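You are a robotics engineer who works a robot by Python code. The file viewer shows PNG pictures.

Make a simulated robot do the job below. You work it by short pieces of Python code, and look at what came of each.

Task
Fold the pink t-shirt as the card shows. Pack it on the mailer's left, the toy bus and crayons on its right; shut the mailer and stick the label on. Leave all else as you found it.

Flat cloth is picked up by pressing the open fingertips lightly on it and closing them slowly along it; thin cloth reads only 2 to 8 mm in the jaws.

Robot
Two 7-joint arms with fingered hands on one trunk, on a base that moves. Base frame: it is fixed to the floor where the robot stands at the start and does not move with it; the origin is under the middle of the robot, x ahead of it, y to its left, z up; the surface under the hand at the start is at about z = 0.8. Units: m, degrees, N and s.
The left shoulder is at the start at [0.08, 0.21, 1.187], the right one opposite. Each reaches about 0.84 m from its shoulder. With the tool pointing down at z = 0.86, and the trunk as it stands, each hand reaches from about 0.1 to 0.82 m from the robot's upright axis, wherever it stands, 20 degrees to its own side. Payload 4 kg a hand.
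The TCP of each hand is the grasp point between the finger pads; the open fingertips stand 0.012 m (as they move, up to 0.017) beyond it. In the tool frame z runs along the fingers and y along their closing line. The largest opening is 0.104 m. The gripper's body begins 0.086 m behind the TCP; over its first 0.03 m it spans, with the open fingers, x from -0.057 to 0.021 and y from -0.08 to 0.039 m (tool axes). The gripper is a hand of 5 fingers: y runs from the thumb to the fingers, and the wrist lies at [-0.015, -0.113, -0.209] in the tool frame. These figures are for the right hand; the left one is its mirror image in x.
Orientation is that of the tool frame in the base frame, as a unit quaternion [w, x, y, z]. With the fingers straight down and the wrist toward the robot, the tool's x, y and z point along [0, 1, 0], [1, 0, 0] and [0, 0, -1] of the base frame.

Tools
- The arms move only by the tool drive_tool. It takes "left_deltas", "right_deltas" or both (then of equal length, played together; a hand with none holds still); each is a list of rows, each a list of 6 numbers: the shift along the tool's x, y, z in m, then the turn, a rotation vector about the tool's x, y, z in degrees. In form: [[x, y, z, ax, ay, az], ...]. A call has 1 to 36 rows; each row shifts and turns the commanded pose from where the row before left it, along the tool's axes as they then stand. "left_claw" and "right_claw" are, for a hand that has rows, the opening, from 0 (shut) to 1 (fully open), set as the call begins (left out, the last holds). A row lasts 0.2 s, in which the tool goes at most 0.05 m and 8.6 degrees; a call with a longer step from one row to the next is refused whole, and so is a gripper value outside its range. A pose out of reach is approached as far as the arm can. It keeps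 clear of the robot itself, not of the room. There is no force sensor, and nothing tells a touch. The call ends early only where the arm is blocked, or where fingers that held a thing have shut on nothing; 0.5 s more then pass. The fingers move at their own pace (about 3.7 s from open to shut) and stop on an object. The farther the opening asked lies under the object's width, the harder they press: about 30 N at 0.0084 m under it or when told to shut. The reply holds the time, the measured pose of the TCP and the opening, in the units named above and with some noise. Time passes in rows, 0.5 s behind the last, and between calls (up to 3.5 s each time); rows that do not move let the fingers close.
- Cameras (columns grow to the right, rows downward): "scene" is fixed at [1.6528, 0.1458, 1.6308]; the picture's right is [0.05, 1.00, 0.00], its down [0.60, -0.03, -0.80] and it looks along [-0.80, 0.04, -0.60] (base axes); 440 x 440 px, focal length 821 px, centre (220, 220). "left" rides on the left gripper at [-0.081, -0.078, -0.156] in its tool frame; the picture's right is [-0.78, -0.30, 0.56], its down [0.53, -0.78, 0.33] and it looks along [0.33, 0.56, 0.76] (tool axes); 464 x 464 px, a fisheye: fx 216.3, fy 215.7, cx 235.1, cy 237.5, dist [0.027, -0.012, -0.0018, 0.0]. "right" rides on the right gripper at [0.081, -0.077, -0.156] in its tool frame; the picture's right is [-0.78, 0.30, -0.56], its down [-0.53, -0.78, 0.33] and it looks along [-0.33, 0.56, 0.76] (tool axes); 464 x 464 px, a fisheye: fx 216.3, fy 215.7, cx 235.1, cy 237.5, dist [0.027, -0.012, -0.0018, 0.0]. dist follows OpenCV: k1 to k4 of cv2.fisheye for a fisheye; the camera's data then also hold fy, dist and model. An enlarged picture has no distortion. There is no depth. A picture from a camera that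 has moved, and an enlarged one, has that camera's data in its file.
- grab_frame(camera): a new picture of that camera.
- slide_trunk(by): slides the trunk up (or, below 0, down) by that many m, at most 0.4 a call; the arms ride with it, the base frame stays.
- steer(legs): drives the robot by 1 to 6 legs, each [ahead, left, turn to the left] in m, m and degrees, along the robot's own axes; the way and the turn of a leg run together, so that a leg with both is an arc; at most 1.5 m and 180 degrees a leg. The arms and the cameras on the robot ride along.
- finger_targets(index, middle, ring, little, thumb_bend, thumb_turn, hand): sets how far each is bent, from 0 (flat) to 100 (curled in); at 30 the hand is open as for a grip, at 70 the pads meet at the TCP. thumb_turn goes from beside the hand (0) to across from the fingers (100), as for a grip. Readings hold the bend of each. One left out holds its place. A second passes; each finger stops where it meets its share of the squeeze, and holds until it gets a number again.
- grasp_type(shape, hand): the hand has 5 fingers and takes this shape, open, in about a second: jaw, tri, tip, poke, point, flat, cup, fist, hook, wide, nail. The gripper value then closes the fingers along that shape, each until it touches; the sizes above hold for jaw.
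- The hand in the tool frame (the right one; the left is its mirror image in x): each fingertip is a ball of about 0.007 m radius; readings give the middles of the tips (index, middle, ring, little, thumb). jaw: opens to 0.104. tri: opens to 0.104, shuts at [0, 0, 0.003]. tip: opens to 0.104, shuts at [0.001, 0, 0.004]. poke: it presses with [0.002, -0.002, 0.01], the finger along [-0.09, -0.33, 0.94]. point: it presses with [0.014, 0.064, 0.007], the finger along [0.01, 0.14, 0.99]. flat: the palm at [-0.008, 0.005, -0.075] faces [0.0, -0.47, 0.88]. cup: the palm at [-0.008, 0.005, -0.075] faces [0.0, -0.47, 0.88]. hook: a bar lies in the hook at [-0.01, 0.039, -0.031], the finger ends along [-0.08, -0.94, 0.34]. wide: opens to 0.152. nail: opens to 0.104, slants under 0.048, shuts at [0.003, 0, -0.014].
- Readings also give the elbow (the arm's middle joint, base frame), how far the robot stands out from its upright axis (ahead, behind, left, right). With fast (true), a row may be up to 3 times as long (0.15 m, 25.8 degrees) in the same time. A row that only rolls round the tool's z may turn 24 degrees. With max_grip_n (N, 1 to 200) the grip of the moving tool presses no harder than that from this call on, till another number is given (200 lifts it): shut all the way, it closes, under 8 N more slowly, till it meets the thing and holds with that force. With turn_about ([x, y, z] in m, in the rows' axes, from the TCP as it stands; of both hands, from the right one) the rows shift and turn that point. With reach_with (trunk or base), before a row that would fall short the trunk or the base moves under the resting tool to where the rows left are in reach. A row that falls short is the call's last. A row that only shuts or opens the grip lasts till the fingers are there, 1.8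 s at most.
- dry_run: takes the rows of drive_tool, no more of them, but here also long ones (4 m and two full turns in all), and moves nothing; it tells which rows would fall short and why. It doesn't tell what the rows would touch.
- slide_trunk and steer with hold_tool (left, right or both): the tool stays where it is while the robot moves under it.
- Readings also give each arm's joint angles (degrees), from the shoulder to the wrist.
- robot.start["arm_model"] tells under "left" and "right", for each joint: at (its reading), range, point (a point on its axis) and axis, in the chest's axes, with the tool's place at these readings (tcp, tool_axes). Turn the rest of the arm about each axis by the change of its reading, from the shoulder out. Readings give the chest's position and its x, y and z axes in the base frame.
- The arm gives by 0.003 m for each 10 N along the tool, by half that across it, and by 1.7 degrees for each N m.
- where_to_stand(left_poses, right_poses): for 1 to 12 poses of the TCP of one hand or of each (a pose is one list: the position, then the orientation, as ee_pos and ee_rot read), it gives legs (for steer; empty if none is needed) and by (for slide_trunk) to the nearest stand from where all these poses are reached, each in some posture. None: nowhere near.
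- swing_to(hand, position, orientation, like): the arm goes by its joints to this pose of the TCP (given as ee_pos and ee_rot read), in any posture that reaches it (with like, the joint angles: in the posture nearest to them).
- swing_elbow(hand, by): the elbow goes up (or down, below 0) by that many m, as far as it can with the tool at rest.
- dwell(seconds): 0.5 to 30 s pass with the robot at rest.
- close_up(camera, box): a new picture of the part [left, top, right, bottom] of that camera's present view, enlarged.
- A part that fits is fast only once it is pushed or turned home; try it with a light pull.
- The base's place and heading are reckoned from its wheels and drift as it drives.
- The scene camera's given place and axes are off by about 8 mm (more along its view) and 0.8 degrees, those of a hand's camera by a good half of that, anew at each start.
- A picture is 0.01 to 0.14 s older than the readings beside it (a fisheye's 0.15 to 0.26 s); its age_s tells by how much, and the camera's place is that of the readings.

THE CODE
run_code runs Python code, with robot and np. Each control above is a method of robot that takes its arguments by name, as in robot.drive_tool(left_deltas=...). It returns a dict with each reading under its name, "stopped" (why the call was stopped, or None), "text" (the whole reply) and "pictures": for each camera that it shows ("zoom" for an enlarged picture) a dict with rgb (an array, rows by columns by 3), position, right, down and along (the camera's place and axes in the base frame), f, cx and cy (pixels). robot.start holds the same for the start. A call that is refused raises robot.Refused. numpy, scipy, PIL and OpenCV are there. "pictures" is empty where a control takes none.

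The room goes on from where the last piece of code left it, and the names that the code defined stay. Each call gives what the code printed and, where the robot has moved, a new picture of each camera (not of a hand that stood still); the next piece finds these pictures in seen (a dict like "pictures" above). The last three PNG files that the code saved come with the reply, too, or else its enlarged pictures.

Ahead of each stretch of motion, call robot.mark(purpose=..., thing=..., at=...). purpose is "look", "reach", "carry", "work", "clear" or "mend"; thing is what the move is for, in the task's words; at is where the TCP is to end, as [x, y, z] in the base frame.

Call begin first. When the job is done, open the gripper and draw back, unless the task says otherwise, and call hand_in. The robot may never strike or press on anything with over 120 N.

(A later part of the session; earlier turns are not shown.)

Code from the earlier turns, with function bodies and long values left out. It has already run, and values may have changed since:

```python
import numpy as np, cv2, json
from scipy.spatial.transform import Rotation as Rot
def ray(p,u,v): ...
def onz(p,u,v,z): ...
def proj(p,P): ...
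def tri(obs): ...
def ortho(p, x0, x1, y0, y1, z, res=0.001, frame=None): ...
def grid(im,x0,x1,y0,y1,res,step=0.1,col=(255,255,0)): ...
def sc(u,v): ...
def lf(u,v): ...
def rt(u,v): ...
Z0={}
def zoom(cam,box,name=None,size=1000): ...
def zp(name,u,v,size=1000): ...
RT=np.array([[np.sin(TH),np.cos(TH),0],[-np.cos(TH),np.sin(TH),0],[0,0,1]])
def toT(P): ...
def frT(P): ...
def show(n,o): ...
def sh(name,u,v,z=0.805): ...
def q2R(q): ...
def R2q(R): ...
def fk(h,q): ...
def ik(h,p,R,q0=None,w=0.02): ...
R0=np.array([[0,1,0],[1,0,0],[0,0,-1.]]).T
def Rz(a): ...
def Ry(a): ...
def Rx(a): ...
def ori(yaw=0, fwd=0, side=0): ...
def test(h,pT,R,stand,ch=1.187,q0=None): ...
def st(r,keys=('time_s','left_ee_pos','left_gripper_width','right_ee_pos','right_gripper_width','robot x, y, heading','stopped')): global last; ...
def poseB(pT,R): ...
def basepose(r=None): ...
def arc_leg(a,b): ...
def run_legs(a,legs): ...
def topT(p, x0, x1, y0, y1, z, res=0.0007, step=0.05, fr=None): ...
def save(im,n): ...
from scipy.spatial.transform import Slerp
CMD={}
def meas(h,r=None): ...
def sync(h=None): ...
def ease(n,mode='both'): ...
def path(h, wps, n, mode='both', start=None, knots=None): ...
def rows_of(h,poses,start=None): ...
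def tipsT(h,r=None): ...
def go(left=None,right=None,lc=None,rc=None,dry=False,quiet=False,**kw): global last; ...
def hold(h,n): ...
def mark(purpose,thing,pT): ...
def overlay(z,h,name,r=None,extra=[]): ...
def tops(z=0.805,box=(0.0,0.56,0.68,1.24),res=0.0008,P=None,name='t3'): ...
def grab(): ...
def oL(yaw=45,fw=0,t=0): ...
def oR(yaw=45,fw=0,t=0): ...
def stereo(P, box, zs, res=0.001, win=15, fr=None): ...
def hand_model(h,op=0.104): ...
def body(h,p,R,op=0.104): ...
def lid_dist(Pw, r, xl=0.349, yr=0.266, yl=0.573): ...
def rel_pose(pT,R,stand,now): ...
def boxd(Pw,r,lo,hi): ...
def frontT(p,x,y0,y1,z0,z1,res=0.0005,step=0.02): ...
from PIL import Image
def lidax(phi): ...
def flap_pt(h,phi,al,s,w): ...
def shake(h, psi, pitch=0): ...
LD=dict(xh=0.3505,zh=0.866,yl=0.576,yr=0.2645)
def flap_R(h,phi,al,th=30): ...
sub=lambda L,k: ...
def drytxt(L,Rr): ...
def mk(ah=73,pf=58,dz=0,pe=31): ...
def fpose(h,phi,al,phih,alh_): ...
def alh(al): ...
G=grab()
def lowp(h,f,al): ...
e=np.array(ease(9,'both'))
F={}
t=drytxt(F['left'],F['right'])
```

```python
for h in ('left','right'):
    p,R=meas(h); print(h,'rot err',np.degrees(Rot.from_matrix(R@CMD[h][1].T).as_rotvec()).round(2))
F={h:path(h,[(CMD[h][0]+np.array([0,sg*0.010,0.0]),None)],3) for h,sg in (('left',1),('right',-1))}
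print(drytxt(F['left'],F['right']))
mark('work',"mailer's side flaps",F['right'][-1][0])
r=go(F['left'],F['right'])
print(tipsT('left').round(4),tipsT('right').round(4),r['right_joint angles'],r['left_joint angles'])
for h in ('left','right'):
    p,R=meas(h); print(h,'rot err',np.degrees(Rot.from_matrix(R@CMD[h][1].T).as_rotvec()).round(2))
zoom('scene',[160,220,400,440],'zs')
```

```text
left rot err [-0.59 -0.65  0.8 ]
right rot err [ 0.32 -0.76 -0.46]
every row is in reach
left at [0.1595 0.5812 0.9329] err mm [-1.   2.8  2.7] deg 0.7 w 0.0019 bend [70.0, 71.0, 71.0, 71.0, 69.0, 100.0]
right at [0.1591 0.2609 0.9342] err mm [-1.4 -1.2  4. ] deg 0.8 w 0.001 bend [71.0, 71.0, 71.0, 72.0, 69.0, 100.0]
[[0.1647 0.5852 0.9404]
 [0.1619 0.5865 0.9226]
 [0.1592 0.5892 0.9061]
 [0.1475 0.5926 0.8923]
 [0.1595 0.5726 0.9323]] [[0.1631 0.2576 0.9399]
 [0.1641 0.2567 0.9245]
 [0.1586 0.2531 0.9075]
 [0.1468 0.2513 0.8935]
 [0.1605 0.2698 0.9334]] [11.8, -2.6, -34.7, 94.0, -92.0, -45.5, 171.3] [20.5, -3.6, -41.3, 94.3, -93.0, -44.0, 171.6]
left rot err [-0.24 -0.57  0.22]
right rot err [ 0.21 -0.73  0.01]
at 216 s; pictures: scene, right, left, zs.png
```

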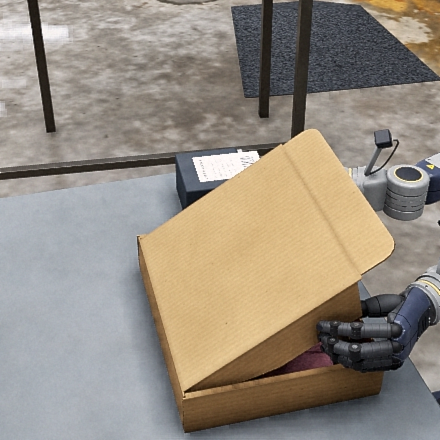

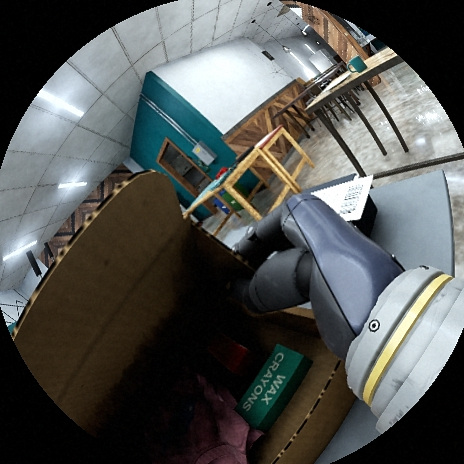

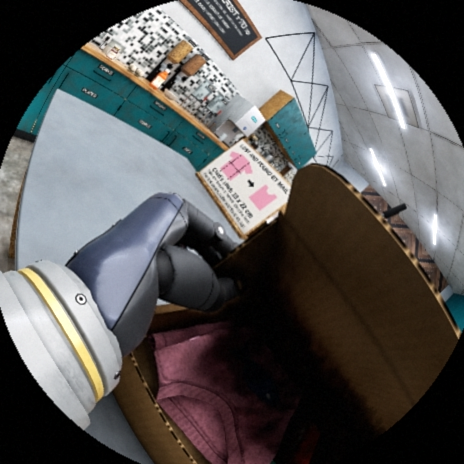

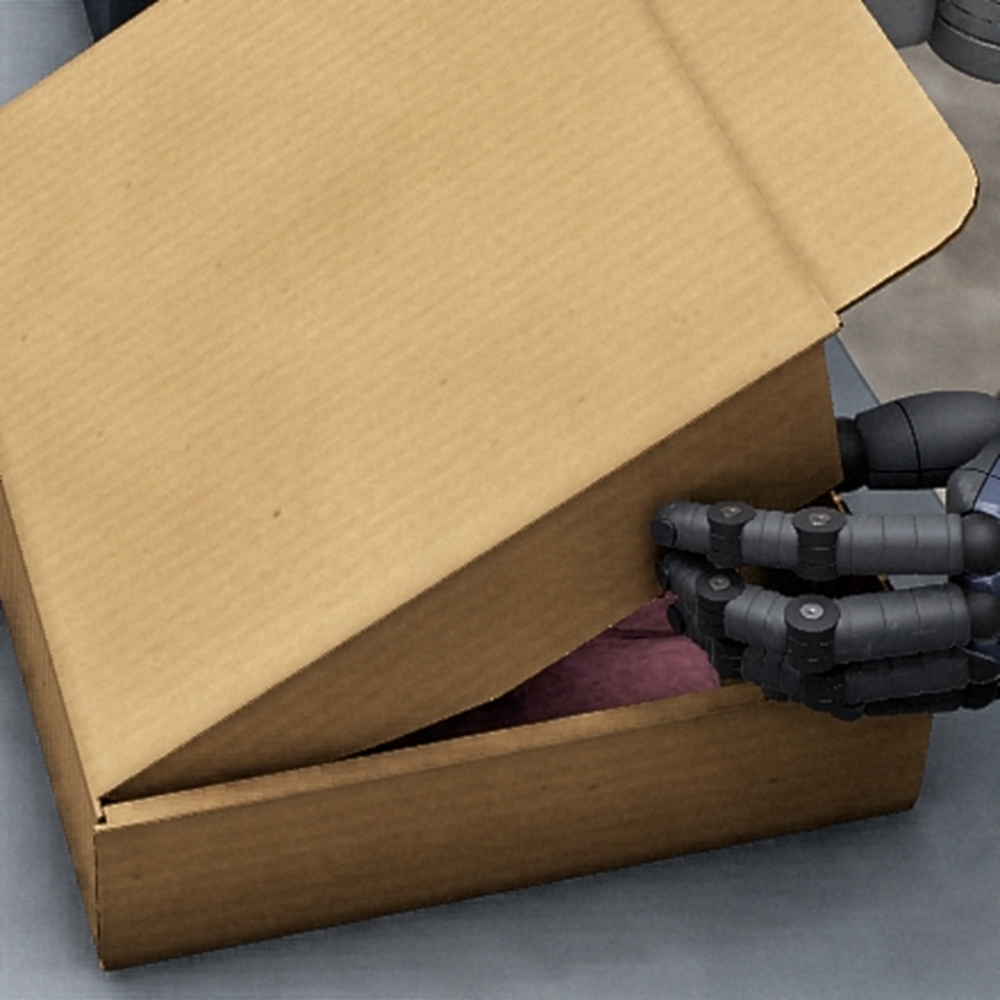

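```python
LL,TW=0.256,0.056
def tuck_ax(phi,g):
    u,n=lidax(phi); a=np.radians(g); return np.cos(a)*u+np.sin(a)*n, np.sin(a)*u-np.cos(a)*n   # along the flap, outer normal
def tuck_pt(phi,g,w,y,off=0):
    u,n=lidax(phi); t,o=tuck_ax(phi,g); return np.array([LD['xh'],y,LD['zh']])+LL*u+w*t+off*o
def wire(phi,g,al=85):
    L=[]
    ys=np.linspace(0.288,0.553,12)
    L.append([tuck_pt(phi,g,TW,y) for y in ys]); L.append([tuck_pt(phi,g,0,y) for y in np.linspace(0.263,0.577,12)])
    for y in (0.270,0.571): L.append([tuck_pt(phi,g,w,y) for w in np.linspace(0,0.04,4)])
    for h in ('left','right'):
        L.append([flap_pt(h,phi,al,s,0) for s in np.linspace(0,0.256,10)])
        L.append([flap_pt(h,phi,al,s,w) for s,w in ((0.004,0.002),(0.014,0.015),(0.035,0.027),(0.065,0.04),(0.115,0.052),(0.17,0.053),(0.232,0.053),(0.249,0))])
    xf=LD['xh']-0.2615; xb=LD['xh']
    for z in (0.864,0.8005):
        L.append([np.array([xf,y,z]) for y in np.linspace(0.2525,0.588,12)])
        for y in (0.2525,0.588): L.append([np.array([x,y,z]) for x in np.linspace(xf,xb,10)])
    return L
def draw(p,L,name=None,size=1000,gain=1.0):
    s=size/p['rgb'].shape[1]; im=np.array(Image.fromarray(p['rgb']).resize((size,int(round(p['rgb'].shape[0]*s))),Image.LANCZOS))
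    if gain!=1: im=(255*(im/255.)**(1/gain)).astype(np.uint8)
    for l in L:
        P=frT(np.array(l)); ok=((P-p['position'])@p['along'])>0.005; uv=(proj(p,P)+.5)*s-.5
        for i in range(len(l)-1):
            if ok[i] and ok[i+1] and np.abs(uv[i:i+2]).max()<5000: cv2.line(im,tuple(int(v) for v in uv[i]),tuple(int(v) for v in uv[i+1]),(0,255,0),1,cv2.LINE_AA)
    if name: save(im,name)
    return im
G=grab(); G['scene']=robot.grab_frame(camera='scene')['pictures']['scene']
for c in G: draw(G[c],wire(30.3,0),'w'+c,gain=1.5)
```

```text
at 216 s; pictures: wleft.png, wright.png, wscene.png
```

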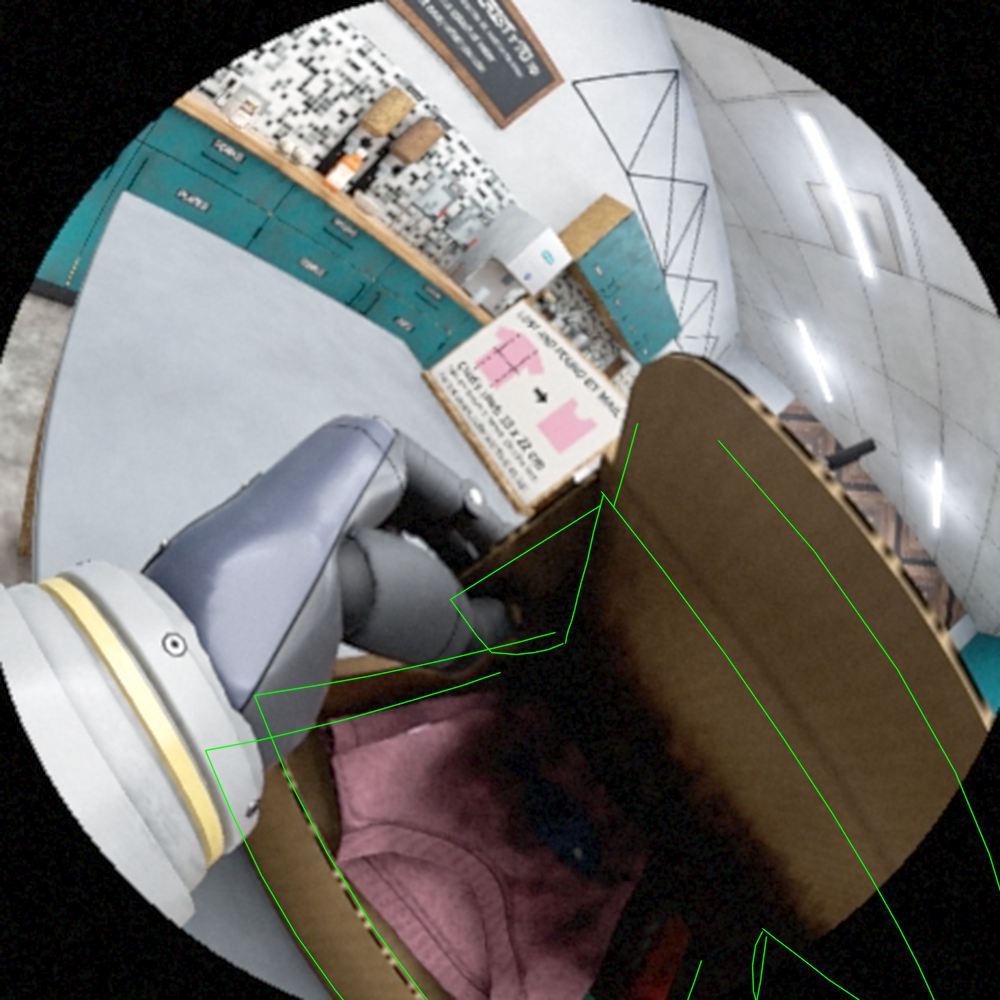

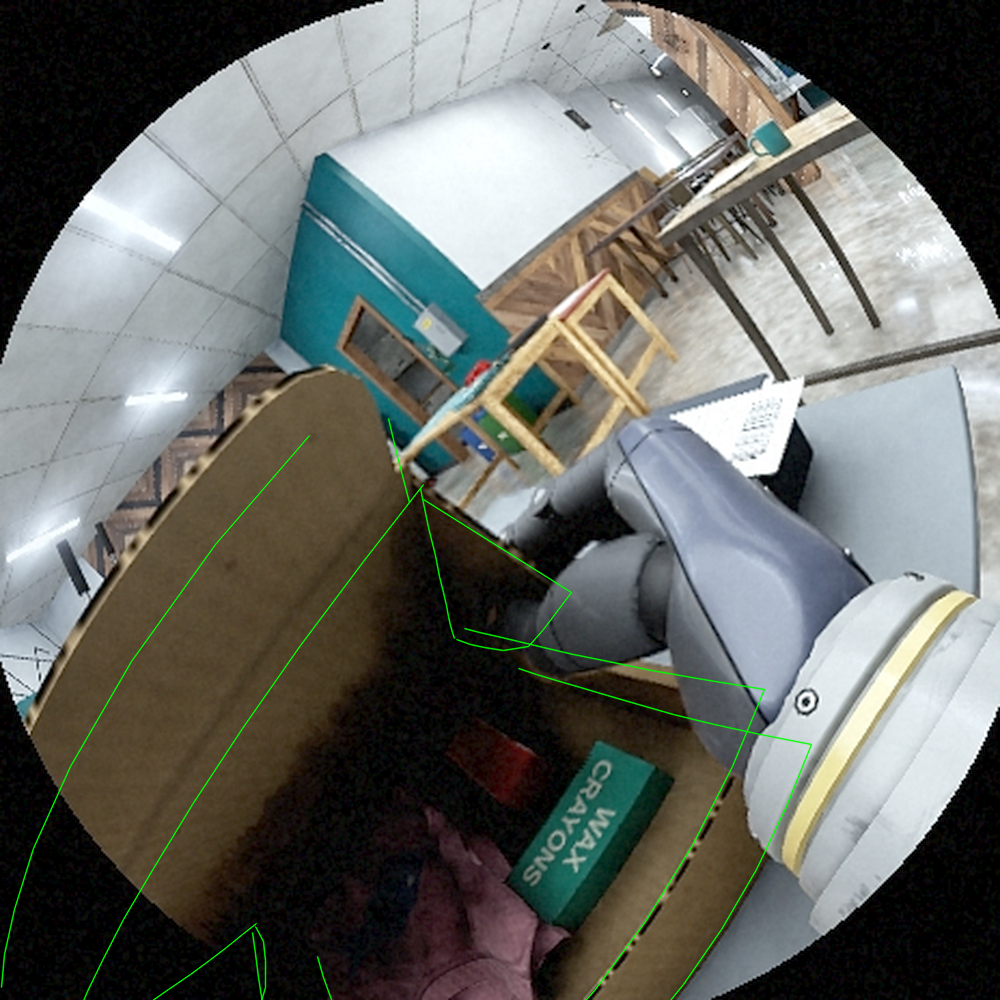

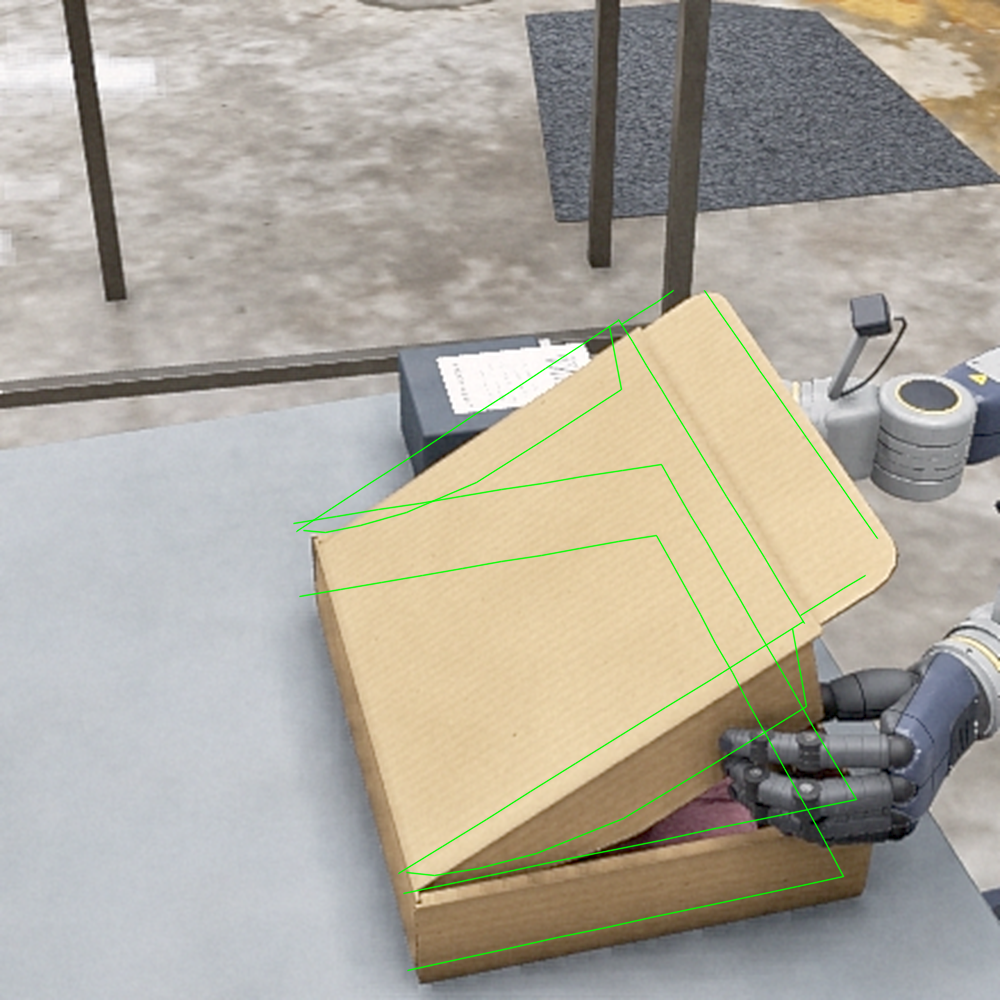

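```python
def rayT(p,u,v,size=1000):
    s=size/p['rgb'].shape[1]; d=ray(p,(u+.5)/s-.5,(v+.5)/s-.5)
    d=d[1] if isinstance(d,tuple) else d
    return toT(p['position']),RT.T@d
def oncyl(p,u,v,rad):
    o,d=rayT(p,u,v); o2=np.array([o[0]-LD['xh'],o[2]-LD['zh']]); d2=d[[0,2]]
    a=d2@d2;b=2*o2@d2;c=o2@o2-rad**2; t=(-b-np.sqrt(b*b-4*a*c))/(2*a); P=o+t*d
    return P.round(4),round(float(np.degrees(np.arctan2(P[2]-LD['zh'],LD['xh']-P[0]))),1)
for c,pts in (('left',[(690,580,LL),(790,718,LL),(605,458,LL),(775,416,LL+TW),(900,567,LL+TW),(970,675,LL+TW)]),('right',[(335,558,LL),(230,692,LL),(398,468,LL),(245,420,LL+TW),(135,543,LL+TW),(60,660,LL+TW)])):
    for u,v,rad in pts: print(c,rad,oncyl(G[c],u,v,rad))
    print(toT(G[c]['position']))
```

```text
left 0.256 (array([0.1214, 0.5418, 0.9992]), 31.3)
left 0.256 (array([0.1214, 0.4944, 0.9993]), 31.4)
left 0.256 (array([0.1231, 0.5856, 1.0019]), 32.1)
left 0.312 (array([0.0779, 0.5511, 1.0353]), 32.9)
left 0.312 (array([0.0777, 0.5161, 1.035 ]), 32.8)
left 0.312 (array([0.078 , 0.4908, 1.0354]), 32.9)
[-0.0074  0.5332  1.0133]
right 0.256 (array([0.1228, 0.2954, 1.0015]), 32.0)
right 0.256 (array([0.1237, 0.3432, 1.0029]), 32.3)
right 0.256 (array([0.1241, 0.2627, 1.0036]), 32.5)
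right 0.312 (array([0.0778, 0.2921, 1.0351]), 32.8)
right 0.312 (array([0.0784, 0.3219, 1.036 ]), 33.0)
right 0.312 (array([0.0781, 0.3484, 1.0356]), 32.9)
[-0.0079  0.3096  1.0143]
at 216 s; pictures: none, as the robot has not moved
```

```python
zoom('scene',[178,345,268,435],'zs')
```

```text
at 216 s; pictures: zs.png
```

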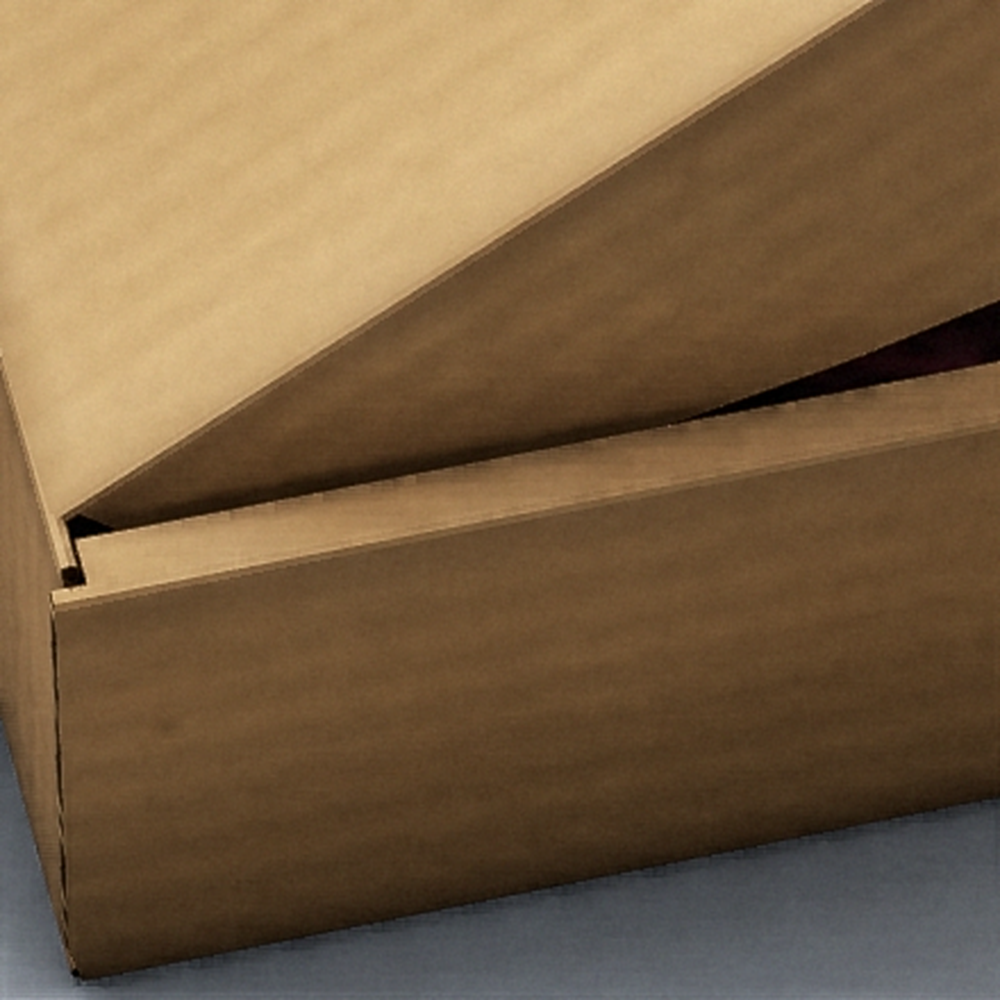

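```python
def palmdown(pitch,yaw=0):
    # tool z ahead and pitched down by pitch, thumb below, fingers on top; yaw to the left
    return Rz(yaw)@Ry(pitch)@np.stack([[0,1,0],[0,0,1],[1,0,0]],1).astype(float)
print(palmdown(90).round(2),R0)
LOW={h:path(h,[(CMD[h][0]+np.array([-0.0032,-sg*0.001,-0.0095]),Ry(3)@CMD[h][1])],3) for h,sg in (('left',1),('right',-1))}
for h in LOW: print(boxd(*body(h,*LOW[h][-1],0.035),(0.077,0.254,0.8),(0.342,0.59,0.864)).min())
PH=29.7
def tuck_pose(phi,g,w,y,pitch,yaw=-7,off=0.001):
    R=palmdown(pitch,yaw); return (tuck_pt(phi,g,w,y,off)-R@np.array([0,0,0.004]),R)
def lid_clear(Pw,r,phi,g=0):
    u,n=lidax(phi); t,o=tuck_ax(phi,g); H=np.array([LD['xh'],0,LD['zh']]); Q=Pw-H
    a=np.stack([Q@u,Q[:,1],Q@n],1); d1=boxd(a,r,(0,0.263,-0.0015),(LL,0.578,0.0015))
    Q2=Q-LL*u; b=np.stack([Q2@t,Q2[:,1],Q2@o],1); d2=boxd(b,r,(0,0.27,-0.0015),(TW,0.571,0.0015))
    d3=np.minimum(boxd(a,r,(0.1,0.5755,0),(0.24,0.582,0.053)),boxd(a,r,(0.1,0.259,0),(0.24,0.2655,0.053)))
    return round(float(d1.min()),3),round(float(d2.min()),3),round(float(d3.min()),3),round(float(boxd(Pw,r,(0.077,0.254,0.8),(0.342,0.59,0.864)).min()),3)
pg,Rg=tuck_pose(PH,0,0.045,0.47,20)
p0,Rr=LOW['left'][-1]
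sl=Slerp([0,1],Rot.from_matrix([Rr,Rg]))
LA=path('left',[(p0+np.array([-0.06,0.004,0.0]),Rr),(np.array([0.035,0.575,0.945]),sl(0.2).as_matrix()),(np.array([0.015,0.51,1.02]),sl(0.8).as_matrix()),(pg-0.045*Rg[:,2]+np.array([0,0,0.002]),Rg),(pg,Rg)],26,start=(p0,Rr),knots=[0.16,0.33,0.66,0.84,1])
for p,R in LA:
    A,ra=body('left',p,R,0.035); B,rb=body('right',*LOW['right'][-1],0.0)
    print(p.round(3),lid_clear(A,ra,PH),round(float((np.linalg.norm(A[:,None]-B[None],axis=2)-ra[:,None]-rb[None]).min()),3))
TG=[tuck_pose(f,g,w,0.47,pt) for f,g,w,pt in ((22,0,0.045,12),(22,30,0.045,-8),(21,60,0.044,-10),(19,80,0.04,10),(14,100,0.033,35),(9,100,0.03,35))]
print(drytxt(LOW['left']+LA+TG,LOW['right']))
```

```text
[[ 0.  1.  0.]
 [ 1.  0.  0.]
 [ 0.  0. -1.]] [[ 0.  1.  0.]
 [ 1.  0.  0.]
 [ 0.  0. -1.]]
0.019820895548220554
0.02248859773294215
[0.152 0.578 0.921] (0.031, 0.053, 0.01, 0.02) 0.097
[0.142 0.579 0.921] (0.036, 0.058, 0.011, 0.021) 0.099
[0.126 0.581 0.921] (0.043, 0.061, 0.013, 0.022) 0.102
[0.11  0.581 0.921] (0.051, 0.062, 0.013, 0.023) 0.105
[0.095 0.581 0.921] (0.057, 0.063, 0.015, 0.023) 0.11
[0.077 0.581 0.924] (0.061, 0.064, 0.02, 0.03) 0.118
[0.059 0.579 0.93 ] (0.065, 0.065, 0.033, 0.044) 0.128
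[0.043 0.577 0.938] (0.07, 0.063, 0.047, 0.058) 0.136
[0.035 0.575 0.946] (0.072, 0.059, 0.055, 0.069) 0.143
[0.03  0.571 0.954] (0.071, 0.05, 0.06, 0.081) 0.146
[0.026 0.564 0.964] (0.072, 0.041, 0.066, 0.094) 0.14
[0.023 0.556 0.975] (0.075, 0.034, 0.074, 0.104) 0.135
[0.02  0.547 0.986] (0.077, 0.031, 0.082, 0.114) 0.13
[0.018 0.537 0.997] (0.08, 0.031, 0.091, 0.123) 0.125
[0.016 0.527 1.007] (0.085, 0.031, 0.099, 0.131) 0.121
[0.015 0.517 1.015] (0.089, 0.034, 0.107, 0.138) 0.116
[0.015 0.509 1.021] (0.093, 0.037, 0.114, 0.142) 0.112
[0.017 0.499 1.026] (0.094, 0.038, 0.119, 0.146) 0.107
[0.021 0.49  1.03 ] (0.093, 0.037, 0.123, 0.148) 0.1
[0.026 0.481 1.033] (0.091, 0.036, 0.126, 0.148) 0.093
[0.032 0.476 1.035] (0.085, 0.034, 0.127, 0.148) 0.087
[0.04  0.474 1.034] (0.078, 0.028, 0.123, 0.145) 0.081
[0.05  0.472 1.03 ] (0.067, 0.02, 0.116, 0.139) 0.073
[0.062 0.471 1.025] (0.054, 0.014, 0.107, 0.131) 0.064
[0.071 0.471 1.02 ] (0.045, 0.014, 0.1, 0.125) 0.057
[0.075 0.47  1.017] (0.04, 0.014, 0.095, 0.122) 0.053
every row is in reach
at 216 s; pictures: scene
```

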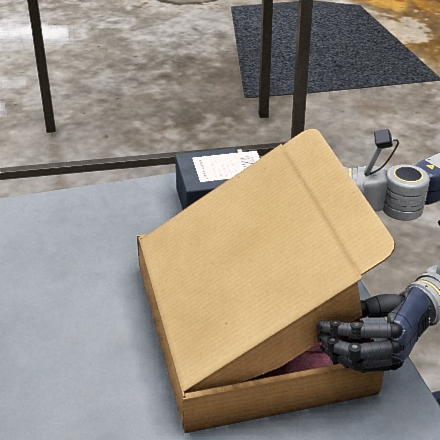

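```python
mark('work',"mailer's lid",LOW['right'][-1][0])
r=go(LOW['left'],LOW['right'])
mark('clear',"mailer's left side flap",LOW['left'][-1][0])
r=go(hold('left',1),None,lc=0.33)
print('right',meas('right')[0],(meas('right')[0]-CMD['right'][0])*1000)
zoom('scene',[160,220,400,440],'zs')
```

```text
left at [0.156  0.581  0.9234] err mm [-1.3  3.5  2.7] deg 1.0 w 0.0018 bend [70.0, 71.0, 71.0, 71.0, 69.0, 100.0]
right at [0.156  0.2612 0.9255] err mm [-1.3 -1.9  4.8] deg 0.9 w 0.001 bend [71.0, 71.0, 71.0, 72.0, 69.0, 100.0]
left at [0.1566 0.5771 0.9204] err mm [-0.7 -0.3 -0.3] deg 0.2 w 0.036 bend [56.0, 57.0, 57.0, 57.0, 55.0, 100.0]
right [0.1556 0.2623 0.9245] [-1.6561 -0.8121  3.7918]
at 219 s; pictures: scene, right, left, zs.png
```

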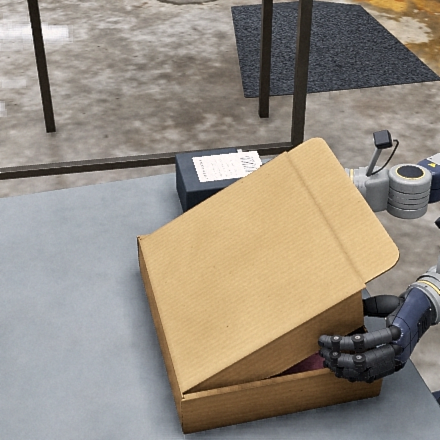

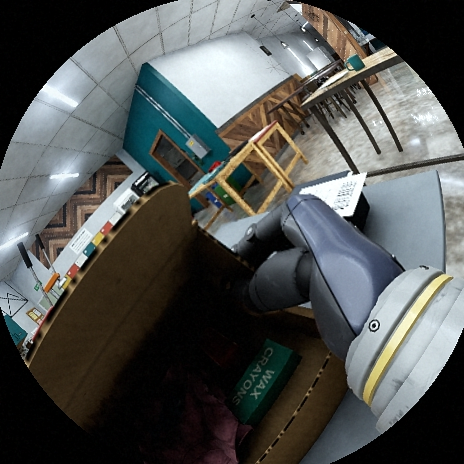

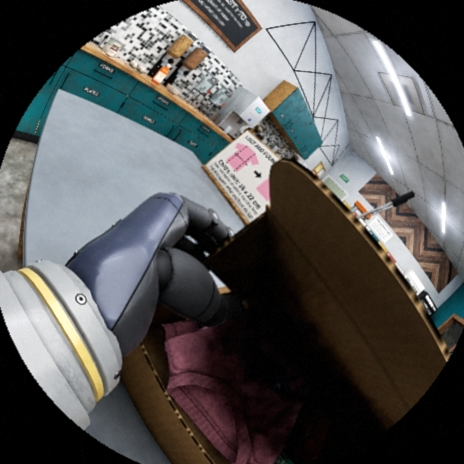

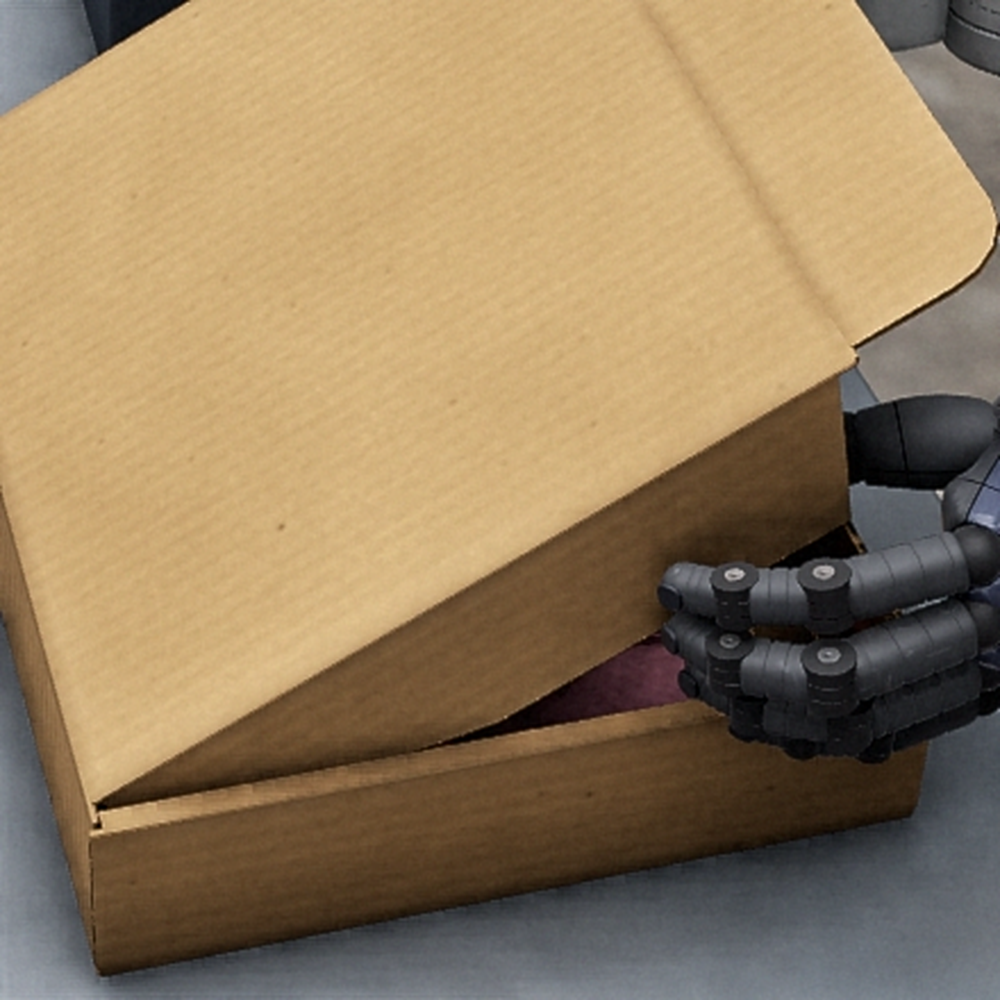

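```python
G=grab()
for c in G: draw(G[c],wire(29.7,0),'w'+c,gain=1.5)
```

```text
at 219 s; pictures: wleft.png, wright.png
```

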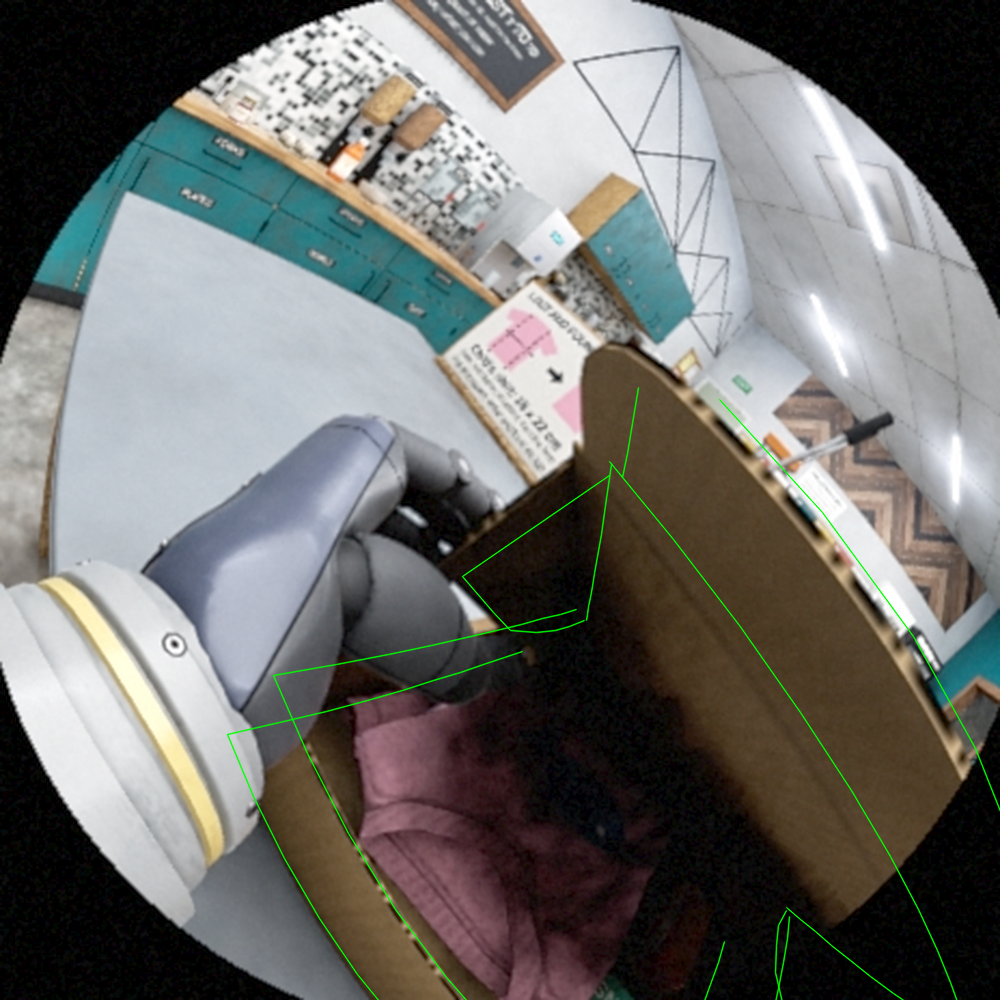

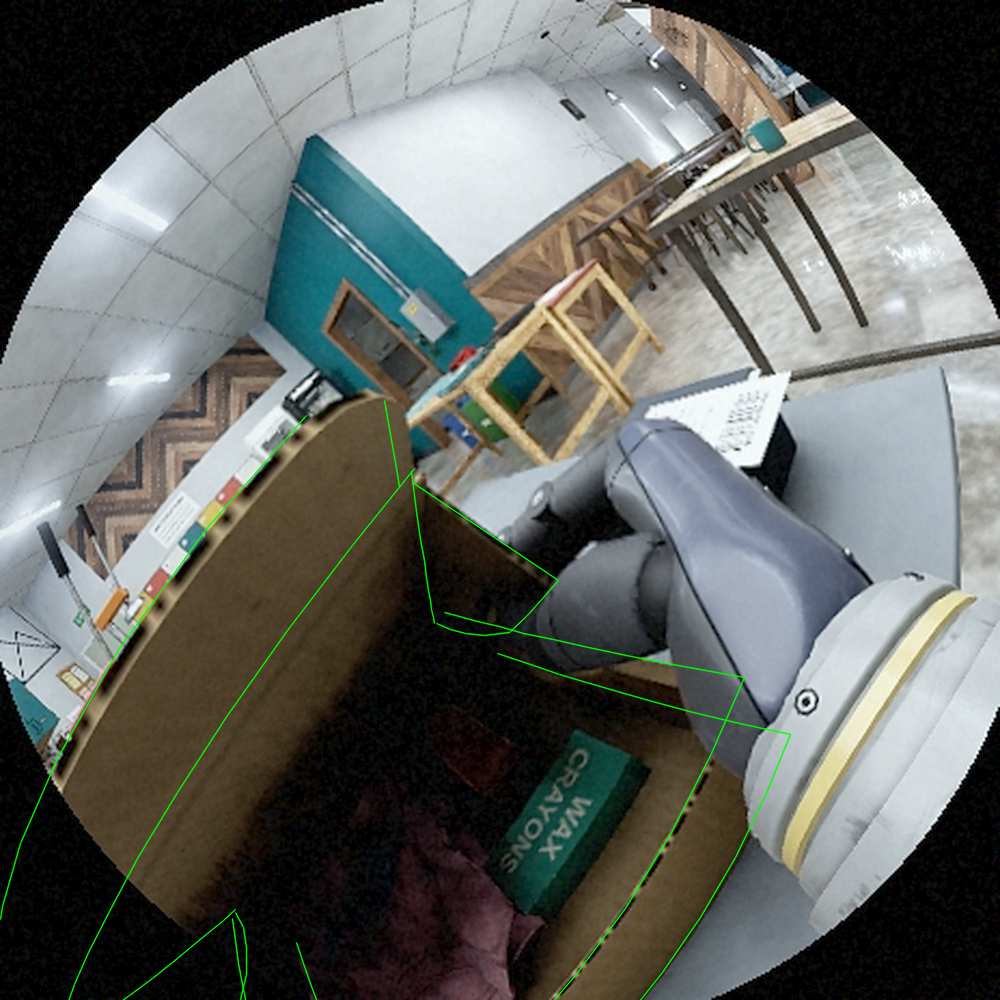

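```python
PH=29.2
pg,Rg=tuck_pose(PH,0,0.043,0.465,20)
p0,Rr=CMD['left']
sl=Slerp([0,1],Rot.from_matrix([Rr,Rg]))
LA=path('left',[(p0+np.array([-0.06,0.004,0.0]),Rr),(np.array([0.04,0.575,0.94]),sl(0.2).as_matrix()),(np.array([0.022,0.51,1.012]),sl(0.8).as_matrix()),(pg-0.04*Rg[:,2]+np.array([0,0,0.002]),Rg),(pg,Rg)],24,knots=[0.16,0.33,0.66,0.84,1])
print(np.min([lid_clear(*body('left',p,R,0.035),PH) for p,R in LA],0))
r=go(LA,None,dry=True)
if 'every row is in reach' in r['text']:
    mark('reach',"mailer's tuck flap",pg)
    r=go(LA,None); print(r['left_joint angles'],r['left_elbow'])
    print('right',meas('right')[0],(meas('right')[0]-CMD['right'][0])*1000)
    G=grab()
    for c in G: draw(G[c],wire(PH,0),'w'+c,gain=1.5)
    zoom('scene',[280,120,440,280],'zs')
```

```text
[0.03  0.014 0.01  0.02 ]
left rows 24 max step 0.019 6.9
every row is in reach
left fingertips at the last pose, as now bent (base frame): [[0.799, 0.351, 1.036], [0.816, 0.353, 1.036], [0.833, 0.358, 1.038], [0.847, 0.37, 1.044], [0.804, 0.37, 0.99]]
left at [0.0757 0.4658 1.0139] err mm [-0.   0.4 -0.2] deg 0.2 w 0.036 bend [56.0, 57.0, 57.0, 57.0, 55.0, 100.0]
[12.6, -19.2, -37.9, 115.3, -130.5, -16.1, 115.4] [0.845, 0.889, 0.909]
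right [0.1563 0.263  0.9223] [-1.0007 -0.1336  1.5918]
at 225 s; pictures: scene, left, wleft.png, wright.png, zs.png
```

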